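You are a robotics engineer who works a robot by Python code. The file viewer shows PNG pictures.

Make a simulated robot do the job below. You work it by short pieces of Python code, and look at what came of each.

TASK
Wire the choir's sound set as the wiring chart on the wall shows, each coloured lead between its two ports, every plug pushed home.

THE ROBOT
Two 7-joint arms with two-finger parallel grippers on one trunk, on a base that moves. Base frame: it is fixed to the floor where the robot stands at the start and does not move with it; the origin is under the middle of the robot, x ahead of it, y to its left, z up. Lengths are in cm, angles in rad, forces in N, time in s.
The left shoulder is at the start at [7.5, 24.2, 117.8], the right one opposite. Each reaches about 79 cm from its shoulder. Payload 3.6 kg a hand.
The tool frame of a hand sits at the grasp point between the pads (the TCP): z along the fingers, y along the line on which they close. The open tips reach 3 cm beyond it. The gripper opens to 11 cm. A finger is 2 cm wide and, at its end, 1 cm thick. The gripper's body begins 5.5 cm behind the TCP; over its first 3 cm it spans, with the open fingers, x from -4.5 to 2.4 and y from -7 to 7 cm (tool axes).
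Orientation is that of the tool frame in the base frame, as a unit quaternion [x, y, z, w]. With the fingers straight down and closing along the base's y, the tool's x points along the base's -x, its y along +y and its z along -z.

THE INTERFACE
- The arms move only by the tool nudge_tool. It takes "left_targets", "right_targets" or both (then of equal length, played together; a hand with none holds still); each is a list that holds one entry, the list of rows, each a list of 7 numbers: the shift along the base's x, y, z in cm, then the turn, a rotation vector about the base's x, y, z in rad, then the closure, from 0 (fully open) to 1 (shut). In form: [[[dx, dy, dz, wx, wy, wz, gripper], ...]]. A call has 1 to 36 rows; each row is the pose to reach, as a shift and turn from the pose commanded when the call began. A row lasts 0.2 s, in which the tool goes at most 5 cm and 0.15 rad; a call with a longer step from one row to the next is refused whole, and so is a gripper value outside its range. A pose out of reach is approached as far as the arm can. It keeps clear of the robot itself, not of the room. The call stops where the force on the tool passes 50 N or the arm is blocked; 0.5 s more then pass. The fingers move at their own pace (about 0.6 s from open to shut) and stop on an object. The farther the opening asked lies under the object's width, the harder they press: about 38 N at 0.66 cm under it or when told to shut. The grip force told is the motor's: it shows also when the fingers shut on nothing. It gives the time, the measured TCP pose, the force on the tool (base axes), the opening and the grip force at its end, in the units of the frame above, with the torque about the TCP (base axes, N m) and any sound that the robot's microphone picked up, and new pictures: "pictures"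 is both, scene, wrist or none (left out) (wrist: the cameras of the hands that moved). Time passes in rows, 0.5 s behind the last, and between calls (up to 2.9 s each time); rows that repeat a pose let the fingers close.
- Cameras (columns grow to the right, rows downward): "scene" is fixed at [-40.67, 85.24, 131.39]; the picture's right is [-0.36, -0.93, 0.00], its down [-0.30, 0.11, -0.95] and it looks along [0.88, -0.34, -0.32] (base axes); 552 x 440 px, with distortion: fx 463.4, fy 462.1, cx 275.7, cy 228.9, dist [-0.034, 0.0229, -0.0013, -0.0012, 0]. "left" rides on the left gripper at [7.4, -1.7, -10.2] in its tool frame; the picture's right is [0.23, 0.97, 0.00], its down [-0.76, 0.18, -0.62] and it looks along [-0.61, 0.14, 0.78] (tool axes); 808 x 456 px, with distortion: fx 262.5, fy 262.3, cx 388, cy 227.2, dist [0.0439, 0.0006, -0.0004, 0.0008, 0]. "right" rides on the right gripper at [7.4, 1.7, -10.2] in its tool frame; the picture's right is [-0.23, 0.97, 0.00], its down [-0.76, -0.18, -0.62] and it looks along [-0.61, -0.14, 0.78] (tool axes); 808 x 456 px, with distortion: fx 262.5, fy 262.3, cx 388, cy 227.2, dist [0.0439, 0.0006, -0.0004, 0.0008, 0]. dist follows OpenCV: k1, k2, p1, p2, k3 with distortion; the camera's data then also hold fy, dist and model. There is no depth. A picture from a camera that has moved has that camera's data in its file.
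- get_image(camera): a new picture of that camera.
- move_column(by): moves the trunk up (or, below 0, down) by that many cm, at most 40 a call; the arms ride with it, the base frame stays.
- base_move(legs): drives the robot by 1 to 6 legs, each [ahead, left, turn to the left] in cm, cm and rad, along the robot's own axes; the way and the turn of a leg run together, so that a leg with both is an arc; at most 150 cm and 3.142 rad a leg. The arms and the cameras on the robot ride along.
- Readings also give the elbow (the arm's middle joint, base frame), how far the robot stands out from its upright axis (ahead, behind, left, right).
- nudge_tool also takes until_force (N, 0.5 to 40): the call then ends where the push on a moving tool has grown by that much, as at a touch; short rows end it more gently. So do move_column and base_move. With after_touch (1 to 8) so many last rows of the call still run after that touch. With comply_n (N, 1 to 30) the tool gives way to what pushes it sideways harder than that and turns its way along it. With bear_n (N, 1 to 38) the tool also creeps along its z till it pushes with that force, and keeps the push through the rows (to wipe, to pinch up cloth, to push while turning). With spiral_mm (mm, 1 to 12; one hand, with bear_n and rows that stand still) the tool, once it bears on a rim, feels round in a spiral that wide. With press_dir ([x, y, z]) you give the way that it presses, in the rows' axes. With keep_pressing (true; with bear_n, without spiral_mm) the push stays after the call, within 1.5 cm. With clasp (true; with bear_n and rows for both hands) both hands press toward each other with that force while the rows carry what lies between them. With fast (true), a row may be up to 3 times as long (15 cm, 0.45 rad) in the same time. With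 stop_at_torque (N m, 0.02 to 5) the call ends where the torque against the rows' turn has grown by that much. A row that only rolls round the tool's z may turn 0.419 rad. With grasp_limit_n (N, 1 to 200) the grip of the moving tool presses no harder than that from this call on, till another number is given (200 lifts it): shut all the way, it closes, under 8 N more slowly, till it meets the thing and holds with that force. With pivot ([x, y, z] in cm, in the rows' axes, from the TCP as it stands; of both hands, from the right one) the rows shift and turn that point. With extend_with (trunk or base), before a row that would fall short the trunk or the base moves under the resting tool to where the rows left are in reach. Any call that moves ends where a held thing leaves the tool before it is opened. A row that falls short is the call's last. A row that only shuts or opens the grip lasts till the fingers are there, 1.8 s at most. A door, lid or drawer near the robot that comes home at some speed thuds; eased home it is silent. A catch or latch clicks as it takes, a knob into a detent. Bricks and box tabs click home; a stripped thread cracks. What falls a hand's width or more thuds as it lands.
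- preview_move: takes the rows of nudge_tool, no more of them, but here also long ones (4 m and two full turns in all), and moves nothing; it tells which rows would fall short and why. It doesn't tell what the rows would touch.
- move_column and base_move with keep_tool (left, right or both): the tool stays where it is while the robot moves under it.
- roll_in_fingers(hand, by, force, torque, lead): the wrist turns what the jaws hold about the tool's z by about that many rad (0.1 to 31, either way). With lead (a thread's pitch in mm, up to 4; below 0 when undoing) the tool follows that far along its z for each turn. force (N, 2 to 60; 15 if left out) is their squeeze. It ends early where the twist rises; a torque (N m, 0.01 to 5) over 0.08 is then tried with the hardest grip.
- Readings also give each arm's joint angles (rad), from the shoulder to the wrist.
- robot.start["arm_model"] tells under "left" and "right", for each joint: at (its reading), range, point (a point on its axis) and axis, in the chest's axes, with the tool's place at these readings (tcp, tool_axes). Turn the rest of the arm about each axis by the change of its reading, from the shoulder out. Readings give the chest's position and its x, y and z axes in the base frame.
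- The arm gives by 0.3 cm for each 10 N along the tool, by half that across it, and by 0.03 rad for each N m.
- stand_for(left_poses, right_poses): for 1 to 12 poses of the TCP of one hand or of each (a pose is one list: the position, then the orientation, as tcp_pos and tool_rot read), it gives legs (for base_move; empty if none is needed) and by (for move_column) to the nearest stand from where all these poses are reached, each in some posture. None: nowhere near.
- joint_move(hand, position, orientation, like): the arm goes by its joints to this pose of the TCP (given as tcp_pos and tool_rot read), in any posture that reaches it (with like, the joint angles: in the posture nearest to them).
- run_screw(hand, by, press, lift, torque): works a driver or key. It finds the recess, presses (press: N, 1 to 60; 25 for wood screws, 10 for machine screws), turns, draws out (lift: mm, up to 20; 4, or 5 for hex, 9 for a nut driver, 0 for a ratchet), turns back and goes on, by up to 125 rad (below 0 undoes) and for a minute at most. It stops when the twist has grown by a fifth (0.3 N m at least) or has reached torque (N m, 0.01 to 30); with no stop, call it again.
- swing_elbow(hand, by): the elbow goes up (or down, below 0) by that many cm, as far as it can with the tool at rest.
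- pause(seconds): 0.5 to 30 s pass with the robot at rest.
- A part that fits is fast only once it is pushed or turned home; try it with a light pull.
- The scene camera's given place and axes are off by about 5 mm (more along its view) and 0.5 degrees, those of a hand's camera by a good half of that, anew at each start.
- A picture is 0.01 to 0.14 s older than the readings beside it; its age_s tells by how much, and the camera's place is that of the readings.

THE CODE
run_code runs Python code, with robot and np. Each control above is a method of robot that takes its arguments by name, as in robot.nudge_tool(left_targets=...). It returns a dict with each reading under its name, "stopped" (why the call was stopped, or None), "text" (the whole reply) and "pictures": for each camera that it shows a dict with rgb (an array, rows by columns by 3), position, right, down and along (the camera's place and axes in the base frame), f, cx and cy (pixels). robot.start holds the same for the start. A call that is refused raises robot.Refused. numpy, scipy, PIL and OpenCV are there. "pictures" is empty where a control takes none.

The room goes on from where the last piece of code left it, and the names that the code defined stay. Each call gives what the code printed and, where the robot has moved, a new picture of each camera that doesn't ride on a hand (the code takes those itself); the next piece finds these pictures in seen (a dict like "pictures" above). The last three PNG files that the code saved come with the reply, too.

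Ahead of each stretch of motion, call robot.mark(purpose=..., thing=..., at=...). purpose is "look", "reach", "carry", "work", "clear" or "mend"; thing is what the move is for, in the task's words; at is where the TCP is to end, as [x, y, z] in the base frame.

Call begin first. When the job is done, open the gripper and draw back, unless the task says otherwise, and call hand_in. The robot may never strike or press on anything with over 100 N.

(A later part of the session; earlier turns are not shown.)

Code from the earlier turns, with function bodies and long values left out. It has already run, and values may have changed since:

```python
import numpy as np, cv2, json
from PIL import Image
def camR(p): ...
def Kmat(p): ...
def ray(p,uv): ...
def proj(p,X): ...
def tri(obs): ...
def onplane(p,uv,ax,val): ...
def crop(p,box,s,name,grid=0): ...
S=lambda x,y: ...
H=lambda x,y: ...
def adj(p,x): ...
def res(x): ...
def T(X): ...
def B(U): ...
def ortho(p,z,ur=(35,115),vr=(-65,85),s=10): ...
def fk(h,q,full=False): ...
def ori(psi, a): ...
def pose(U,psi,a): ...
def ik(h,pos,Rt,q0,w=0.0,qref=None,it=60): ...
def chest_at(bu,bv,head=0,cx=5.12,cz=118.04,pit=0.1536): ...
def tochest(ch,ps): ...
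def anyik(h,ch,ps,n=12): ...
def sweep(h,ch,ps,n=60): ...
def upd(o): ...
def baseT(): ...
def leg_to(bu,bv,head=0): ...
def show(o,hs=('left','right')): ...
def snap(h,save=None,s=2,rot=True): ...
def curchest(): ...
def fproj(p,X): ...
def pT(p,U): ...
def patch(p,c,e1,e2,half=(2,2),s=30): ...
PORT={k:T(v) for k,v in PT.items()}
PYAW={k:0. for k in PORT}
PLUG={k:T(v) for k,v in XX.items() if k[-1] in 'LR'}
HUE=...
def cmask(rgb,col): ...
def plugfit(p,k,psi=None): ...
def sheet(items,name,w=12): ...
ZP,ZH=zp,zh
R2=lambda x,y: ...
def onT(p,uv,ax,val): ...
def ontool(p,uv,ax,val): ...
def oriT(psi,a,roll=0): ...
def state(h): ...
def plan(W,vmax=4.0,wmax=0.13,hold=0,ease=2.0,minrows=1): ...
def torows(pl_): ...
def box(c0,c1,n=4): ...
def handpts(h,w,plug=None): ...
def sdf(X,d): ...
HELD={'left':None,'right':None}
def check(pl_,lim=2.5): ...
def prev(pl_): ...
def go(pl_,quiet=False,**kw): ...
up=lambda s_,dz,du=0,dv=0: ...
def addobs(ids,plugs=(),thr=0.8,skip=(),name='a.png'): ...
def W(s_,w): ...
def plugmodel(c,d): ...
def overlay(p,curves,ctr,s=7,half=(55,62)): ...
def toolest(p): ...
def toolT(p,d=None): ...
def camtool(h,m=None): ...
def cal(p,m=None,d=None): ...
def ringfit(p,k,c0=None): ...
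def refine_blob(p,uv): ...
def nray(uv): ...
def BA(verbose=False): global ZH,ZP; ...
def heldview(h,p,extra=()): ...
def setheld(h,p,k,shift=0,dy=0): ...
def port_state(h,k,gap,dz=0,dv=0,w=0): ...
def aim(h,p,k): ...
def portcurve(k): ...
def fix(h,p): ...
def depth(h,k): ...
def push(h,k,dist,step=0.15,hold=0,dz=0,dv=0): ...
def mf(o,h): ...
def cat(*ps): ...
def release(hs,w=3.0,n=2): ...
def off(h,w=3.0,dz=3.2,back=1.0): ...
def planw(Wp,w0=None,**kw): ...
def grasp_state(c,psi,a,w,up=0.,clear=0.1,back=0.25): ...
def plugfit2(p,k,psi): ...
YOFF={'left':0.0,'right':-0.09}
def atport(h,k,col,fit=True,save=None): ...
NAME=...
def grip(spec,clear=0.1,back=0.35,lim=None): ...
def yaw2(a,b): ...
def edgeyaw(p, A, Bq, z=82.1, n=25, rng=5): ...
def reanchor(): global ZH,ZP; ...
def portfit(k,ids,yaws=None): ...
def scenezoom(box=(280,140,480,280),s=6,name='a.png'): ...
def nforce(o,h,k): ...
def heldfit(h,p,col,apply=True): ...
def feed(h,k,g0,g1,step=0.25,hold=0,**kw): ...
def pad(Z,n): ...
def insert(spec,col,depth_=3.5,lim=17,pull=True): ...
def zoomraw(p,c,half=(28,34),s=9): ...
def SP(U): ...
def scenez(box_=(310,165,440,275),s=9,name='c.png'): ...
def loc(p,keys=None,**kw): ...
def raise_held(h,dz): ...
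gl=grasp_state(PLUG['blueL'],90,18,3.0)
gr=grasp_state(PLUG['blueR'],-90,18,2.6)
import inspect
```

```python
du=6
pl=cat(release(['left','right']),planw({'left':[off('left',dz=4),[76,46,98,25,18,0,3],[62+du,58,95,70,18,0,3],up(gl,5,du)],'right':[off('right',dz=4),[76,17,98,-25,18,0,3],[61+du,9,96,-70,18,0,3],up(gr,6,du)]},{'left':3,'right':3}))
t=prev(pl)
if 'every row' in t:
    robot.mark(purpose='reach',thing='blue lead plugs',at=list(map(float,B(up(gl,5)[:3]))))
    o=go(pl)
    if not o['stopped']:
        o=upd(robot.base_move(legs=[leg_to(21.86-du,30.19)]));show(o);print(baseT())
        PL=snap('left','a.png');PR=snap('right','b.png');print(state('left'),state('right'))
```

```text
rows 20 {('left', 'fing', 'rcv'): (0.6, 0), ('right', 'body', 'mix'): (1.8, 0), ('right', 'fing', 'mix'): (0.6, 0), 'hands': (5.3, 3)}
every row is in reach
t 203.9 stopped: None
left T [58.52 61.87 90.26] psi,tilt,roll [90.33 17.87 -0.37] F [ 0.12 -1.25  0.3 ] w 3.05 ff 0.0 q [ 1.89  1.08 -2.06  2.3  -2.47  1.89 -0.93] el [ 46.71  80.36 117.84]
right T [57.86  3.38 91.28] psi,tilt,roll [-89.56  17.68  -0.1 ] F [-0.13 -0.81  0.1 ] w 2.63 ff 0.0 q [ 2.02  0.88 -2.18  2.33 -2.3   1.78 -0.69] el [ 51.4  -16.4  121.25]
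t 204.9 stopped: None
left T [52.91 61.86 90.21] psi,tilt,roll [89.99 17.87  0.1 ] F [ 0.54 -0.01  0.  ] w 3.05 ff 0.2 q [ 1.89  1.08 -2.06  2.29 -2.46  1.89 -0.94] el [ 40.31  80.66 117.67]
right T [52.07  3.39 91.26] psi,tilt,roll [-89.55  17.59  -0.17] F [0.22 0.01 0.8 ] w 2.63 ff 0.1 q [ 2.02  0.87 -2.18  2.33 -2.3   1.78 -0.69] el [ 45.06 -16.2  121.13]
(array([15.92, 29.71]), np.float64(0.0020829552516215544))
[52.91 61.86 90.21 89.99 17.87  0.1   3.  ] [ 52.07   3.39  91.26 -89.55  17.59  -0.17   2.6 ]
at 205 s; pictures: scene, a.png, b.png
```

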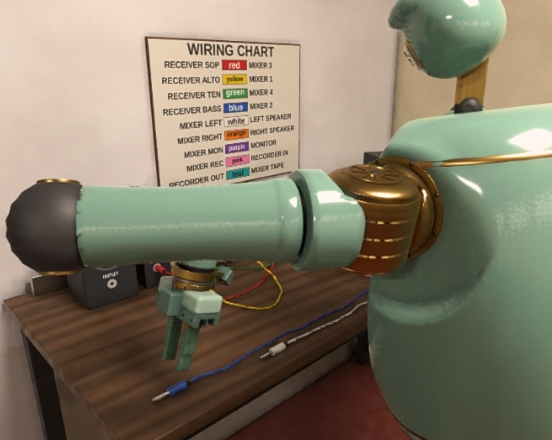

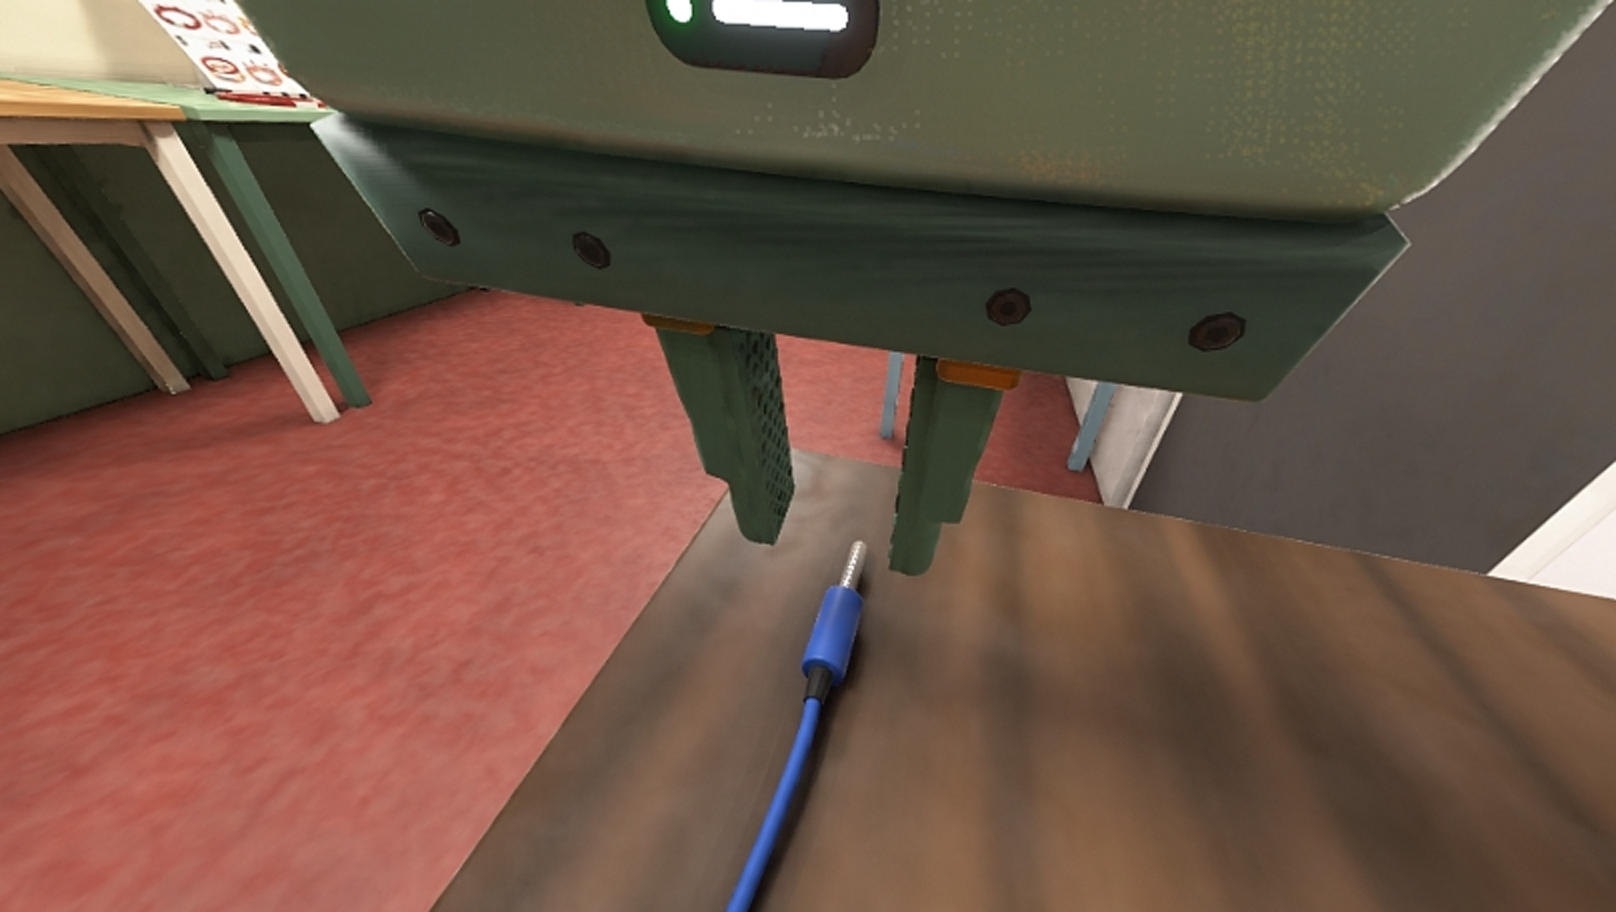

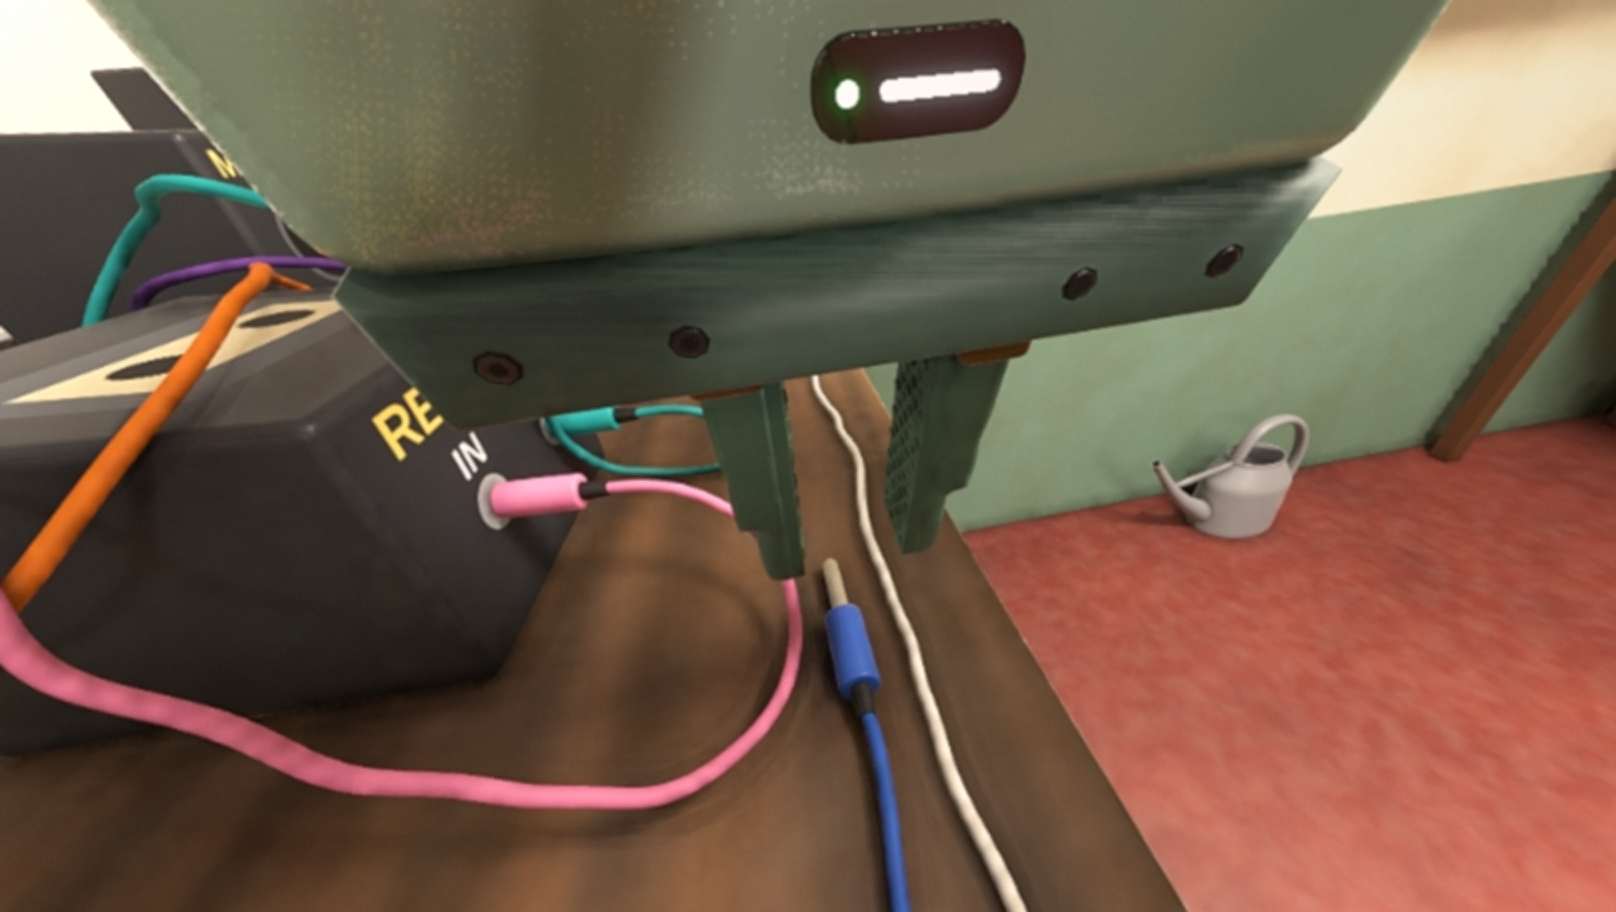

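```python
fix('left',PL);fix('right',PR)
cl,psl,iml=plugfit2(PL,'blueL',90);cr,psr,imr=plugfit2(PR,'blueR',-90)
Image.fromarray(np.hstack([iml,imr])).save('a.png')
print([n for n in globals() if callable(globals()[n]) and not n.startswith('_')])
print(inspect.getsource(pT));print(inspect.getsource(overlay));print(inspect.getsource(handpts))
```

```text
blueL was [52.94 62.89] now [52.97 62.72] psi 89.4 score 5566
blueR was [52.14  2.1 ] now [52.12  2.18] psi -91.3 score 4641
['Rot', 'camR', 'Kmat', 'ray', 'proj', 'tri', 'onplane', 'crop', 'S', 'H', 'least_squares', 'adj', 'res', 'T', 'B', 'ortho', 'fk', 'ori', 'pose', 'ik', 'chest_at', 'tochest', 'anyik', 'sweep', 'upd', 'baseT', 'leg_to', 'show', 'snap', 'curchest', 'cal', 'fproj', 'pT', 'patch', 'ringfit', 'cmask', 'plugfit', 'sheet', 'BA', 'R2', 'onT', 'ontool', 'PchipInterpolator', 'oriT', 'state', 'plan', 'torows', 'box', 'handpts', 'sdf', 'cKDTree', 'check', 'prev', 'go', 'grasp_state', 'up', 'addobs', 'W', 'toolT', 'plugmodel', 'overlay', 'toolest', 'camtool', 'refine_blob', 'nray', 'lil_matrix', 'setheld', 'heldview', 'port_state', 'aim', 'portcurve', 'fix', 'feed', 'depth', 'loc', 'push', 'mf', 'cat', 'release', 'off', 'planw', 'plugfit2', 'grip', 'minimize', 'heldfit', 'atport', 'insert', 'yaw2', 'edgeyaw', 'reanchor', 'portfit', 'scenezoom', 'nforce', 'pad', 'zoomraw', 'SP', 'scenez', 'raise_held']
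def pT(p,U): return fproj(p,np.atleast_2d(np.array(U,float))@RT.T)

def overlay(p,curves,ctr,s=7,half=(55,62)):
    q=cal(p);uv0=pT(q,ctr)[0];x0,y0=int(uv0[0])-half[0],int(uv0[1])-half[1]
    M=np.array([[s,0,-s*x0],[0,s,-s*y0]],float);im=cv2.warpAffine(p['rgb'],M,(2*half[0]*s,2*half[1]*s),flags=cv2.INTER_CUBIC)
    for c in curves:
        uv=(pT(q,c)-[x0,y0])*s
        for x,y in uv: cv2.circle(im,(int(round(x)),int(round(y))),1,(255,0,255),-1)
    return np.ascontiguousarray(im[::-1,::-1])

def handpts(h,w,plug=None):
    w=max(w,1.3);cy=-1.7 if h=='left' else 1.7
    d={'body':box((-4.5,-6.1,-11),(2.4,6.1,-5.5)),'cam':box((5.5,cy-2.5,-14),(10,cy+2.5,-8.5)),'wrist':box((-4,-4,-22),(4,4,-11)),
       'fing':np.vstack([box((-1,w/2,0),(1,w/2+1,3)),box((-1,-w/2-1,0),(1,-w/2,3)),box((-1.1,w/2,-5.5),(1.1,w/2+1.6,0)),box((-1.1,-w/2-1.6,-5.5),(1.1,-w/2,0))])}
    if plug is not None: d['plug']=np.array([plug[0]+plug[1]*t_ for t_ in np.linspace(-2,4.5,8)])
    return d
at 205 s; pictures: a.png
```

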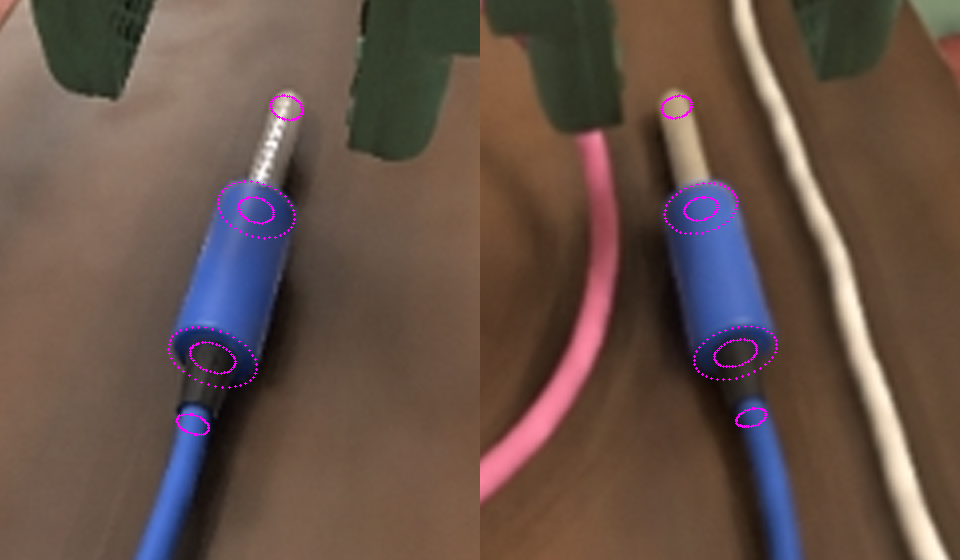

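```python
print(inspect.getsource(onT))
raw=lambda X,Y:(807.5-(X+0.5)/2,455.5-(Y+0.5)/2)
q=cal(PR)
print('cam',T(q['position']))
for nm,pts,zs in [('pink',[(610,487),(670,487),(730,510),(790,585),(795,630),(785,690),(740,755),(655,797),(550,797)],[83,84,85,86,87]),('white',[(862,500),(885,575),(910,640),(935,720),(955,790)],[82.3])]:
    for X,Y in pts:
        print(nm,(X,Y),[np.round(onT(q,raw(X,Y),z)[:2],1).tolist() for z in zs])
# cord thickness along the pink loop gives its distance
hsv=cv2.cvtColor(cv2.resize(PR['rgb'],None,fx=8,fy=8,interpolation=cv2.INTER_CUBIC),cv2.COLOR_RGB2HSV).astype(int)
hh,dh,s_=HUE['pink'];m=((np.abs((hsv[...,0]-hh+90)%180-90)<=dh+3)&(hsv[...,1]>60)&(hsv[...,2]>130)).astype('u1')
dt=cv2.distanceTransform(m,cv2.DIST_L2,5)
for X,Y in [(620,487),(670,487),(720,503),(790,590),(795,630),(785,690),(740,755),(655,797),(550,797)]:
    x,y=raw(X,Y);x,y=int(x*8),int(y*8);r=dt[y-30:y+30,x-30:x+30].max()/8
    print((X,Y),'r px %.2f'%r,[round(float((B(onT(q,raw(X,Y),z))-q['position'])@q['along']*r/262.5),3) for z in [83,84,85,86,87]])
```

```text
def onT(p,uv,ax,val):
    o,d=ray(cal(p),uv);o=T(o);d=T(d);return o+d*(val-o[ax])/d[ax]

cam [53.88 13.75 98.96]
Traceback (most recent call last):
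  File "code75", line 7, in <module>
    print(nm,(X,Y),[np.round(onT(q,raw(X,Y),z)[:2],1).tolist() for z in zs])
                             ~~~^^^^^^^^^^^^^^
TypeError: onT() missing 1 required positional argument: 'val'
at 205 s; pictures: none, as the robot has not moved
```

```python
oz=lambda p,XY,z:onT(p,raw(*XY),2,z)
for nm,pts,zs in [('pink',[(610,487),(670,487),(730,510),(790,585),(795,630),(785,690),(740,755),(655,797),(550,797)],[83,84,85,86,87]),('white',[(862,500),(885,575),(910,640),(935,720),(955,790)],[82.3])]:
    for X,Y in pts:
        print(nm,(X,Y),[np.round(oz(PR,(X,Y),z)[:2],1).tolist() for z in zs])
hsv=cv2.cvtColor(cv2.resize(PR['rgb'],None,fx=8,fy=8,interpolation=cv2.INTER_CUBIC),cv2.COLOR_RGB2HSV).astype(int)
hh,dh,s_=HUE['pink'];m=((np.abs((hsv[...,0]-hh+90)%180-90)<=dh+3)&(hsv[...,1]>60)&(hsv[...,2]>130)).astype('u1')
dt=cv2.distanceTransform(m,cv2.DIST_L2,5)
for X,Y in [(620,487),(670,487),(720,503),(790,590),(795,630),(785,690),(740,755),(655,797),(550,797)]:
    x,y=raw(X,Y);x,y=int(x*8),int(y*8);r=dt[y-30:y+30,x-30:x+30].max()/8
    print((X,Y),'r px %.2f'%r,[round(float((B(oz(PR,(X,Y),z))-q['position'])@q['along']*r/262.5),3) for z in [83,84,85,86,87]])
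print(YOFF)
```

```text
pink (610, 487) [[62.1, -10.4], [61.6, -8.9], [61.1, -7.4], [60.6, -5.9], [60.1, -4.4]]
pink (670, 487) [[59.0, -9.5], [58.7, -8.0], [58.4, -6.6], [58.1, -5.1], [57.7, -3.7]]
pink (730, 510) [[56.1, -6.7], [55.9, -5.4], [55.8, -4.1], [55.6, -2.8], [55.5, -1.6]]
pink (790, 585) [[53.9, -1.2], [53.9, -0.2], [53.9, 0.7], [53.9, 1.6], [53.9, 2.6]]
pink (795, 630) [[54.0, 1.0], [54.0, 1.8], [54.0, 2.6], [53.9, 3.4], [53.9, 4.2]]
pink (785, 690) [[54.6, 3.3], [54.6, 3.9], [54.5, 4.6], [54.5, 5.2], [54.4, 5.9]]
pink (740, 755) [[56.1, 5.0], [56.0, 5.5], [55.9, 6.1], [55.7, 6.6], [55.6, 7.2]]
pink (655, 797) [[58.5, 5.5], [58.2, 6.0], [57.9, 6.5], [57.7, 7.0], [57.4, 7.6]]
pink (550, 797) [[61.5, 4.7], [61.0, 5.3], [60.5, 5.9], [60.0, 6.4], [59.6, 7.0]]
white (862, 500) [[49.6, -6.4]]
white (885, 575) [[49.9, -1.3]]
white (910, 640) [[49.9, 2.0]]
white (935, 720) [[50.1, 5.0]]
white (955, 790) [[50.2, 7.0]]
(620, 487) r px 3.22 [0.338, 0.317, 0.296, 0.275, 0.254]
(670, 487) r px 3.30 [0.342, 0.321, 0.299, 0.278, 0.256]
(720, 503) r px 3.27 [0.322, 0.302, 0.282, 0.261, 0.241]
(790, 590) r px 3.55 [0.282, 0.265, 0.247, 0.229, 0.212]
(795, 630) r px 2.75 [0.202, 0.19, 0.177, 0.164, 0.152]
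(785, 690) r px 3.69 [0.245, 0.23, 0.214, 0.199, 0.183]
(740, 755) r px 4.55 [0.274, 0.257, 0.239, 0.222, 0.205]
(655, 797) r px 5.47 [0.314, 0.294, 0.274, 0.255, 0.235]
(550, 797) r px 6.25 [0.364, 0.341, 0.319, 0.296, 0.273]
{'left': 0.0, 'right': -0.09}
at 205 s; pictures: none, as the robot has not moved
```

```python
def grip2(spec,via,clear=0.1,back=0.35,vmax=1.3):
    G={}
    for h,(k,c,psi,a,w,*side) in spec.items():
        PLUG[k]=np.array([c[0],c[1],ZP]);y=np.radians(psi);sd=side[0] if side else 0
        G[h]=grasp_state(np.array(c)+(sd-YOFF[h])*np.array([-np.sin(y),np.cos(y),0]),psi,a,w,clear=clear,back=back)
    pa=plan({h:[up(g,*v_) for v_ in via[h]]+[g] for h,g in G.items()},vmax=vmax,ease=1.5,hold=1)
    pa=cat(pa,{h:np.array([W(g,w) for w in (0,0,0)]) for h,g in G.items()})
    return G,pa
G,pa=grip2({'left':('blueL',cl,psl,18,3.0),'right':('blueR',cr,-90.8,18,2.25,0.12)},{'left':[(3.0,),(1.8,),(1.2,)],'right':[(3.3,-0.8,1.8),(1.7,-0.6,1.4),(1.3,0,0.3)]},vmax=1.1)
print(np.round(pa['right'],2))
t=prev(pa)
if 'every row' in t:
    robot.mark(purpose='reach',thing='blue lead plugs',at=list(map(float,B(G['right'][:3]))))
    o=go(pa);out={}
    for h,k in [('left','blueL'),('right','blueR')]:
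        p=snap(h,'b.png' if h=='right' else None);fix(h,p);setheld(h,p,k,dy=YOFF[h]);heldfit(h,p,k[:-1],False);out[h]=p
    Image.fromarray(np.hstack([heldview(h,p) for h,p in out.items()])).save('a.png')
```

```text
[[ 51.99   3.75  91.05 -89.75  17.73  -0.12   2.54]
 [ 51.74   4.57  90.28 -90.29  17.87  -0.06   2.39]
 [ 51.59   5.08  89.45 -90.66  17.96  -0.02   2.29]
 [ 51.55   5.25  88.57 -90.8   18.    -0.     2.25]
 [ 51.63   5.09  87.51 -90.8   18.     0.     2.25]
 [ 51.88   4.64  86.85 -90.8   18.     0.     2.25]
 [ 52.35   3.75  86.56 -90.8   18.     0.     2.25]
 [ 52.35   3.48  85.68 -90.8   18.     0.     2.25]
 [ 52.35   3.45  85.26 -90.8   18.     0.     2.25]
 [ 52.35   3.45  85.26 -90.8   18.     0.     2.25]
 [ 52.35   3.45  85.26 -90.8   18.     0.     0.  ]
 [ 52.35   3.45  85.26 -90.8   18.     0.     0.  ]
 [ 52.35   3.45  85.26 -90.8   18.     0.     0.  ]]
rows 13 {('left', 'fing', 'table'): (0.1, 12), ('right', 'fing', 'table'): (0.1, 12), 'hands': (28.5, 3)}
every row is in reach
t 208.0 stopped: None
left T [52.69 61.37 85.29] psi,tilt,roll [89.42 17.94  0.09] F [ 1.11 -1.23  0.5 ] w 1.19 ff 37.7 q [ 1.75  1.03 -2.08  2.22 -2.53  1.78 -0.85] el [ 41.88  79.67 115.28]
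right T [52.14  3.62 85.43] psi,tilt,roll [-90.66  18.41  -0.41] F [-1.72 -0.46  4.9 ] w 1.23 ff 38.2 q [ 1.86  0.82 -2.21  2.24 -2.4   1.69 -0.6 ] el [ 47.2  -15.36 117.63]
left (array([-0.46, -0.  ,  2.91]), array([-0.95,  0.  ,  0.31]))
left in-hand shift perp 0.15 lat -0.11 score -109
right (array([-0.47, -0.09,  3.1 ]), array([-0.95,  0.  ,  0.31]))
right in-hand shift perp -0.07 lat 0.09 score 3859
at 208 s; pictures: scene, b.png, a.png
```

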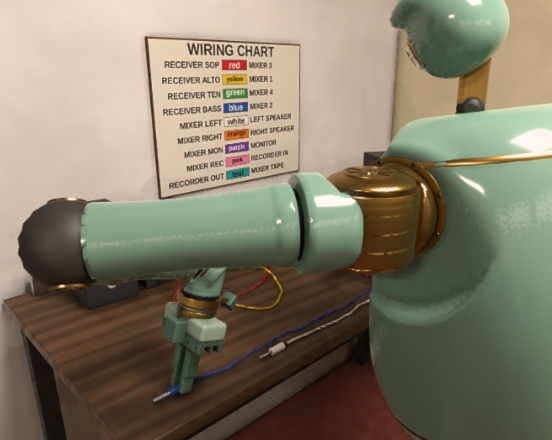

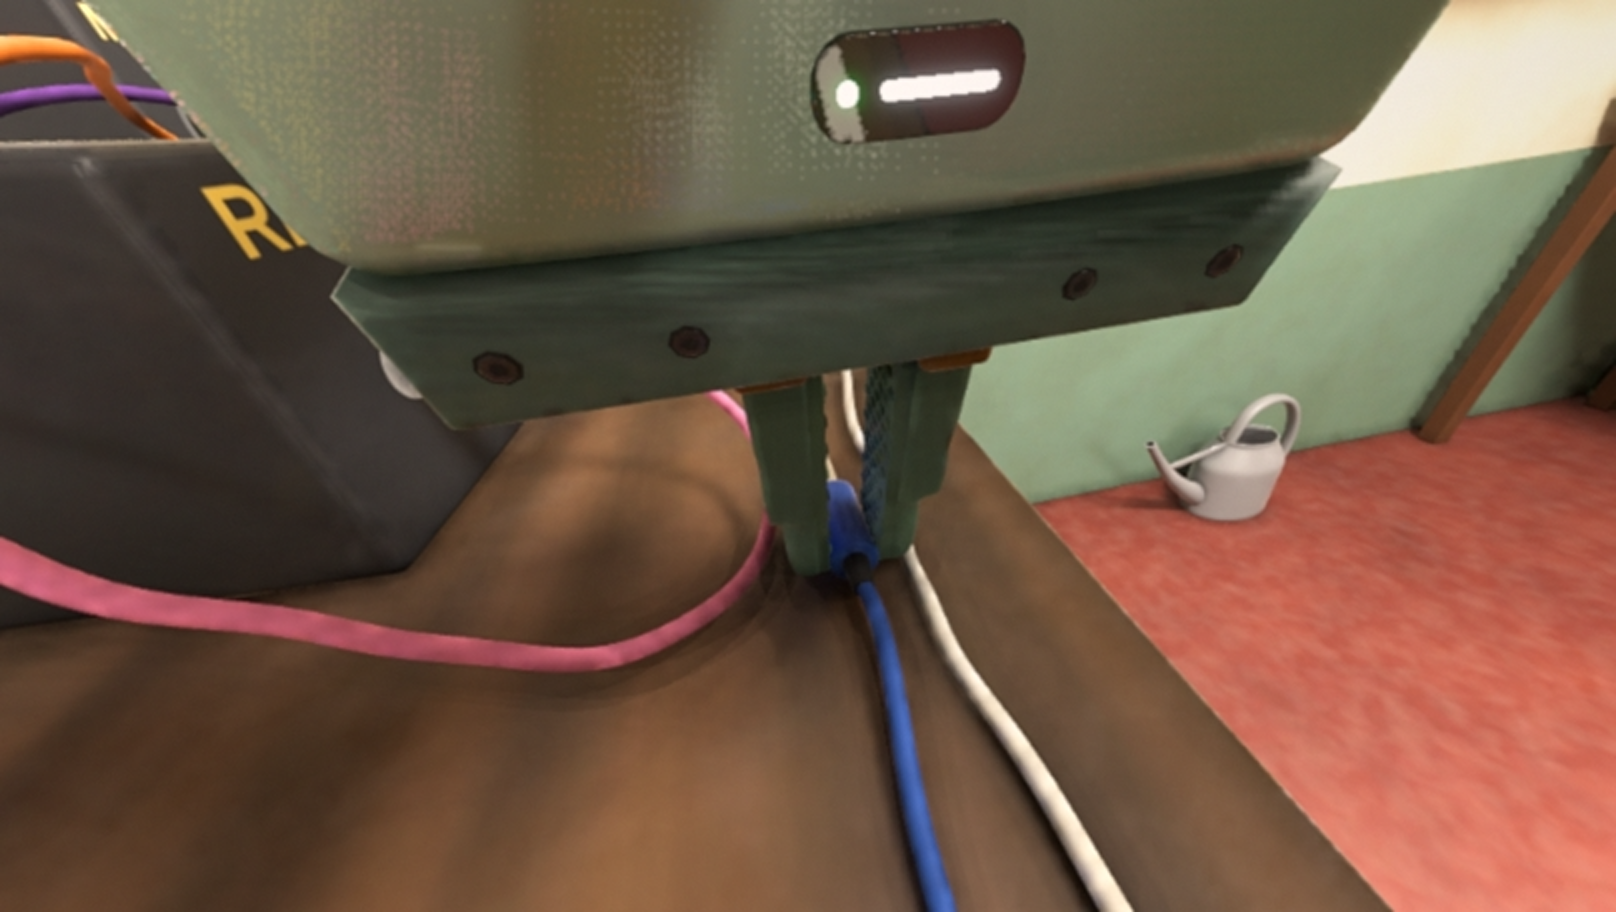

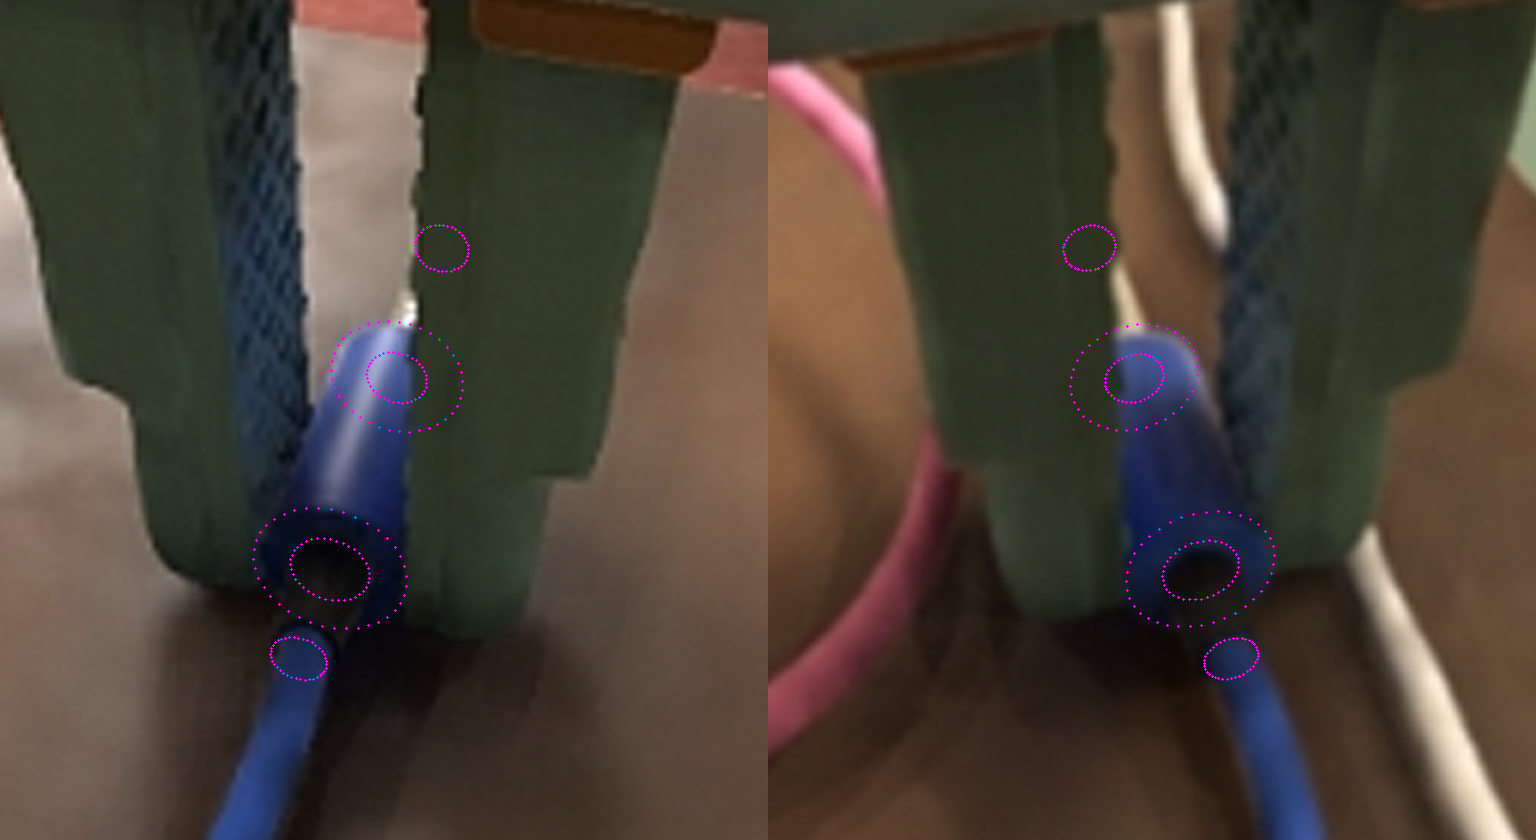

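```python
du=21.8-baseT()[0][0];print(du)
sl,sr=state('left'),state('right')
pL=up(port_state('left','bass',3.0),2.5,-du);wR=np.array([82.5-du,11,94.5,0,18,0,0])
pl=plan({'left':[up(sl,2.0,0,-0.5),[55,58,92,80,18,0,0],[66,43,95,38,18,0,0],pL],'right':[up(sr,1.8,-0.4,2.0),[54,9,92,-82,18,0,0],[65,12,96,-40,18,0,0],wR]},vmax=3.5)
print(np.round(np.hstack([pl['left'][:,:4],pl['right'][:,:4]]),1))
t=prev(pl)
if 'every row' in t:
    robot.mark(purpose='carry',thing='blue lead to RECEIVER BASS and MIXER 2',at=list(map(float,B(port_state('left','bass',1.2)[:3]))))
    o=go(pl)
    if not o['stopped']:
        o=upd(robot.base_move(legs=[leg_to(21.8,baseT()[0][1])]));show(o);print(baseT())
        PL=snap('left','a.png');PR=snap('right','b.png');loc(PL);fix('left',PL);loc(PR);fix('right',PR);aim('left',PL,'bass');aim('right',PR,'m2')
        heldfit('left',PL,'blue',False);heldfit('right',PR,'blue',False)
        Image.fromarray(np.hstack([heldview('left',PL),heldview('right',PR)])).save('c.png')
```

```text
5.901745646242283
[[ 52.7  61.3  85.9  89.4  52.    4.3  86.  -90.7]
 [ 52.8  60.7  87.8  89.2  51.8   6.   87.8 -90.5]
 [ 54.   59.2  90.8  84.2  53.    8.1  90.7 -85.9]
 [ 55.5  57.3  92.3  77.8  54.5   9.3  92.4 -79.9]
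 [ 57.2  55.   93.2  71.3  56.2  10.1  93.5 -73.5]
 [ 59.1  52.5  93.9  64.   58.   10.8  94.4 -66.4]
 [ 61.1  49.7  94.4  56.4  60.   11.4  95.2 -58.8]
 [ 63.2  46.9  94.8  48.8  62.   11.8  95.7 -51. ]
 [ 65.1  44.2  95.   41.3  64.1  12.   96.  -43.4]
 [ 67.   41.7  95.   34.2  66.1  12.   96.  -36.1]
 [ 68.8  39.2  94.8  27.2  68.1  12.   95.9 -28.9]
 [ 70.6  36.8  94.4  20.3  70.2  11.9  95.8 -21.7]
 [ 72.4  34.3  93.8  13.4  72.3  11.7  95.5 -14.4]
 [ 74.2  32.   93.    6.6  74.4  11.4  95.1  -7.2]
 [ 75.6  30.2  92.3   1.5  76.1  11.1  94.7  -1.8]
 [ 76.   29.6  92.1  -0.2  76.6  11.   94.5   0. ]]
rows 16 {('left', 'fing', 'table'): (0.8, 0), ('left', 'plug', 'table'): (1.3, 0), ('right', 'fing', 'table'): (0.8, 0), ('right', 'plug', 'table'): (1.2, 0), 'hands': (6.4, 15)}
every row is in reach
t 211.7 stopped: None
left T [76.08 29.74 92.16] psi,tilt,roll [-0.05 18.1  -0.51] F [ 0.16  0.37 -0.4 ] w 1.19 ff 37.1 q [ 1.79  0.07 -1.88  1.2  -2.1   1.38 -2.33] el [ 55.35  53.42 117.46]
right T [76.64 10.93 94.33] psi,tilt,roll [-0.14 17.76  0.75] F [ 0.11 -1.02 -0.8 ] w 1.23 ff 38.4 q [ 1.98  0.56 -2.07  1.53 -1.94  1.2  -2.47] el [ 51.35  -8.64 121.86]
t 213.5 stopped: None
left T [81.93 29.49 92.1 ] psi,tilt,roll [-0.16 17.97 -0.59] F [0.03 0.32 0.1 ] w 1.19 ff 37.9 q [ 1.79  0.07 -1.88  1.2  -2.1   1.38 -2.33] el [ 60.86  53.69 117.12]
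right T [82.58 10.75 94.36] psi,tilt,roll [-0.1  17.43  0.34] F [ 0.53 -0.55  0.  ] w 1.23 ff 38.2 q [ 1.98  0.56 -2.08  1.52 -1.93  1.21 -2.48] el [ 57.15  -8.31 121.69]
(array([21.55, 29.97]), np.float64(8.29552516215526e-05))
loc 114 ['spkL', 'm2', 'm4'] d [ 0.06 -0.01  0.02] rms px 0.04
loc 115 ['bass', 'm2', 'mleft', 'mrec'] d [-0.15 -0.07 -0.02] rms px 0.12
left bass gap 2.89  left 0.17  up -2.52 yaw -0.16 pitch 0.11
right m2 gap 2.35  left 6.56  up -4.49 yaw 0.19 pitch -0.87
left in-hand shift perp -0.02 lat -0.02 score 6250
right in-hand shift perp -0.11 lat 0.02 score 6085
at 214 s; pictures: scene, a.png, b.png, c.png
```

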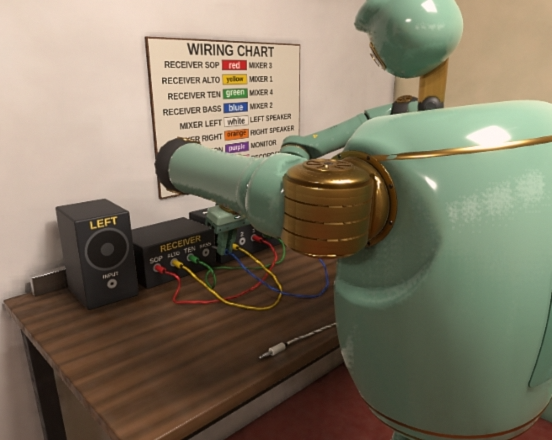

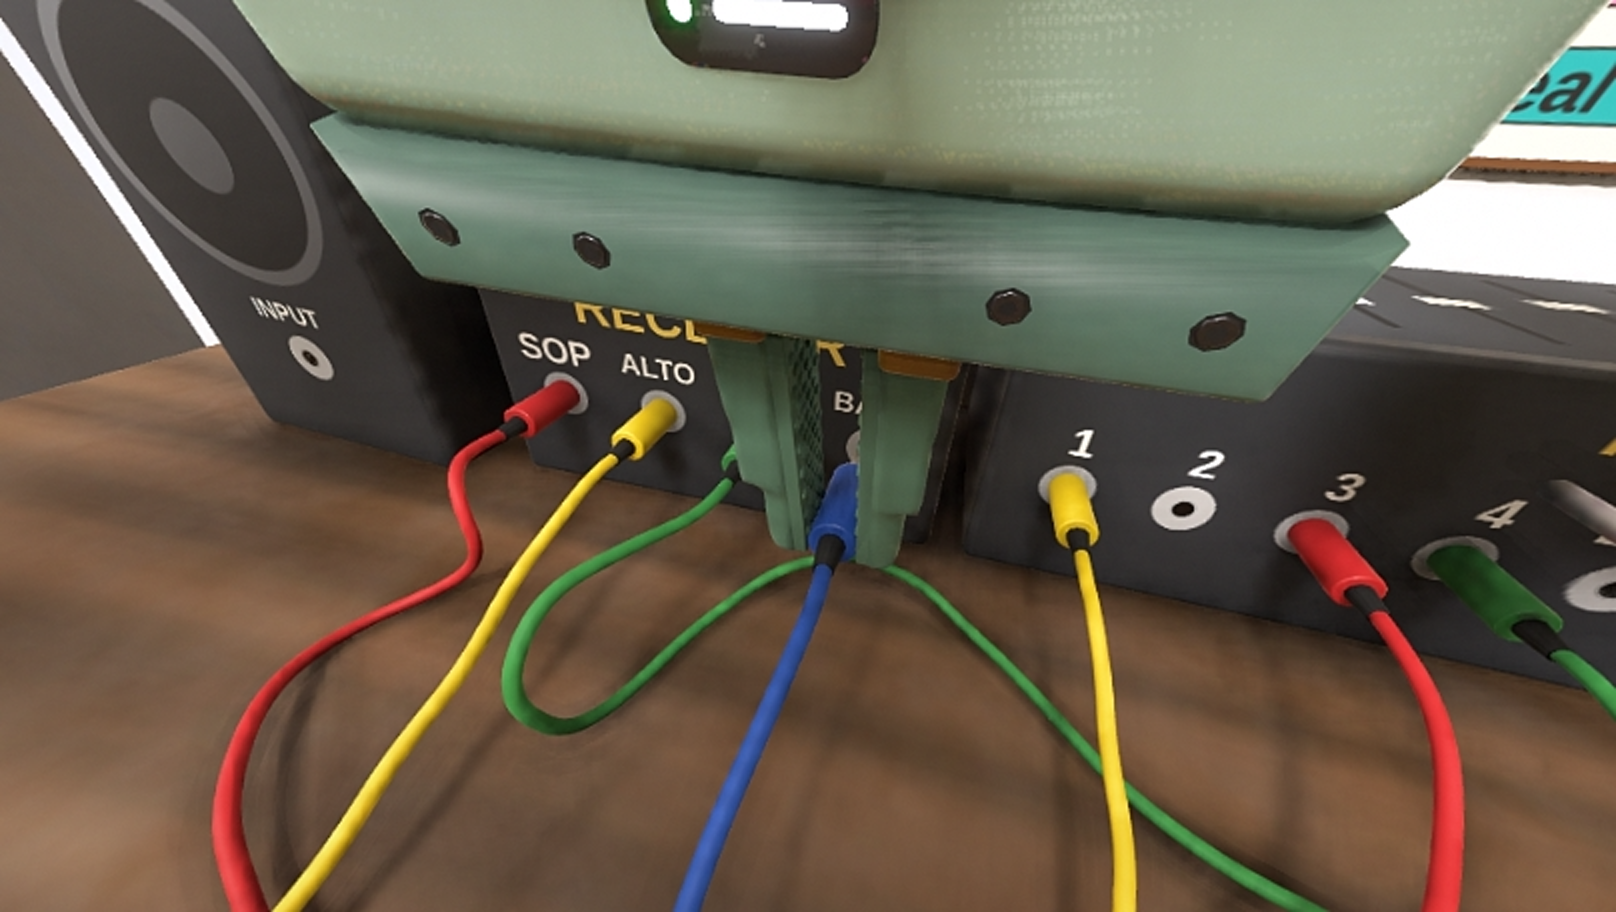

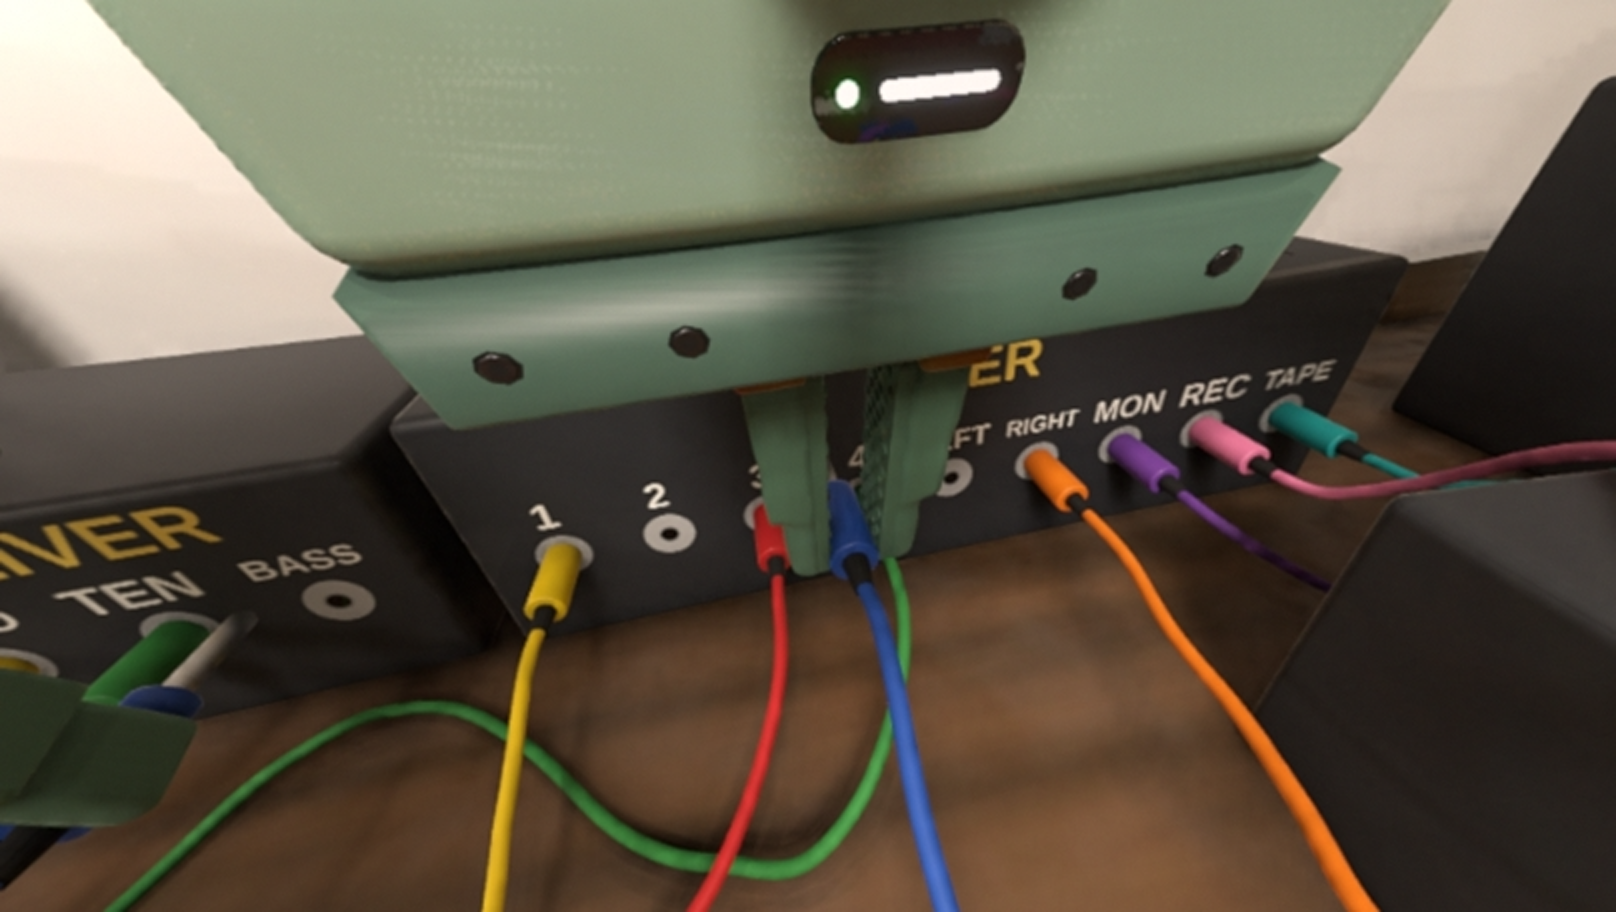

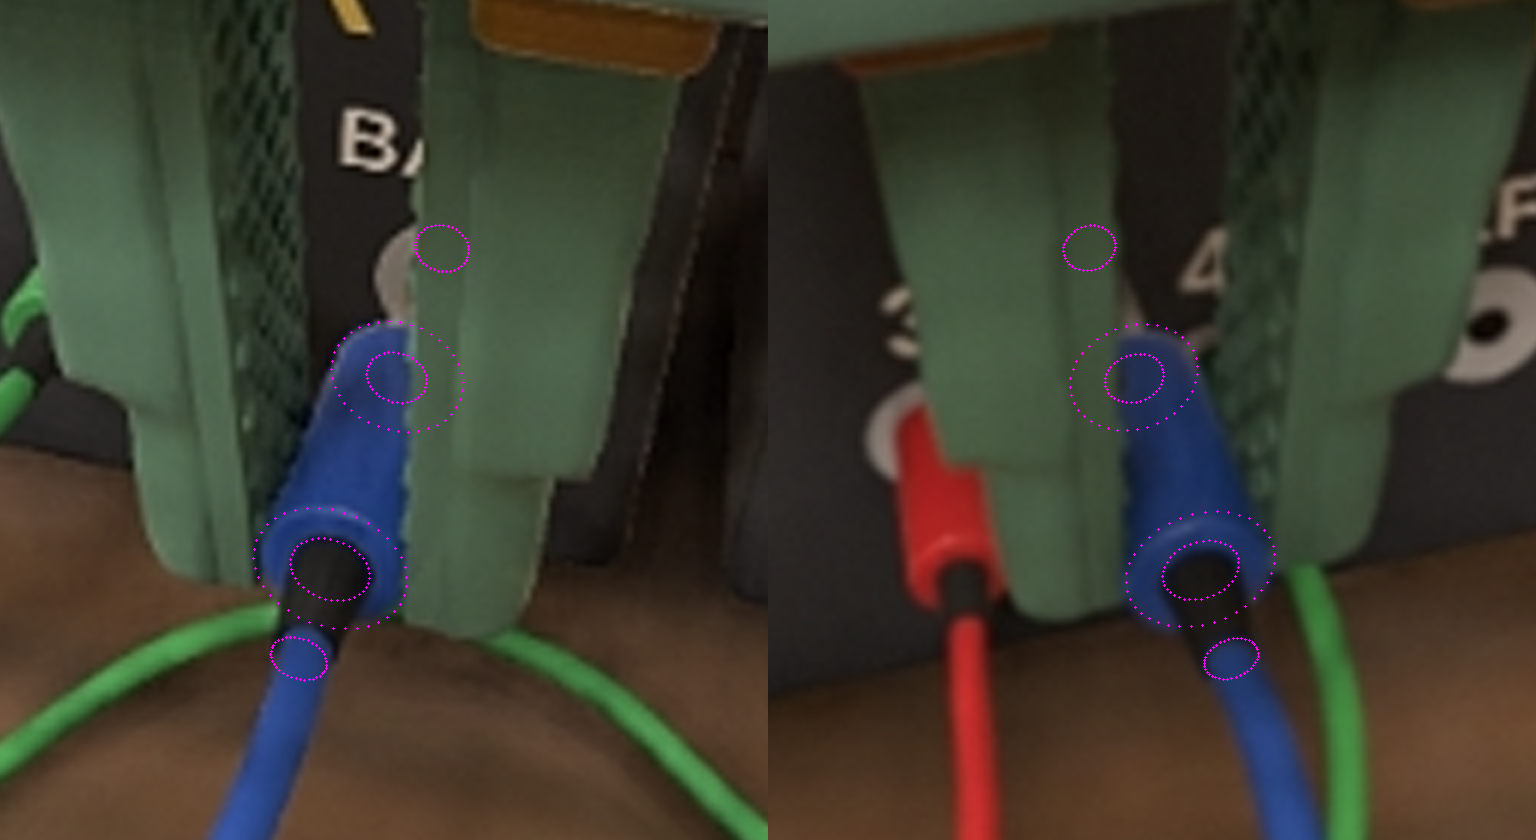

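```python
pl=plan({'left':[port_state('left','bass',1.2)]},vmax=1.5,ease=1.5,hold=1)
t=prev(pl);prev({'left':feed('left','bass',0.55,-3.55,0.5)})
if 'every row' in t:
    robot.mark(purpose='carry',thing='blue plug to RECEIVER BASS',at=list(map(float,B(pl['left'][-1][:3]))))
    o=go(pl);PL=atport('left','bass','blue');PR=snap('right','b.png');loc(PR)
    t_,R_=toolT(PL);c=t_+R_@HELD['left'][0];d=R_@HELD['left'][1]
    Image.fromarray(np.hstack([heldview('left',PL,portcurve('bass')),overlay(PR,plugmodel(c,d)+portcurve('bass'),c+d*3.5,6,(64,70))])).save('a.png')
```

```text
rows 5 {('left', 'plug', 'rcv'): (1.0, 4), 'hands': (6.7, 0)}
every row is in reach
rows 11 {('left', 'body', 'mix'): (1.7, 10), ('left', 'fing', 'rcv'): (0.2, 10), ('left', 'plug', 'rcv'): (-3.0, 9), 'hands': (6.7, 0)}
every row is in reach
t 214.6 stopped: None
left T [83.66 29.74 89.47] psi,tilt,roll [-0.23 18.06 -0.12] F [-0.51 -0.43 -0.2 ] w 1.19 ff 37.6 q [ 1.73  0.02 -1.89  1.07 -2.09  1.34 -2.39] el [ 60.94  52.17 115.58]
loc 116 ['spkL', 'm2'] d [ 0.01 -0.06  0.02] rms px 0.05
left in-hand shift perp -0.02 lat -0.02 score 6349
left bass gap 1.25  left -0.01  up 0.07 yaw -0.10 pitch 0.13
loc 117 ['bass', 'm2', 'mleft', 'mrec'] d [-0.17 -0.07 -0.02] rms px 0.10
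at 215 s; pictures: scene, b.png, a.png
```

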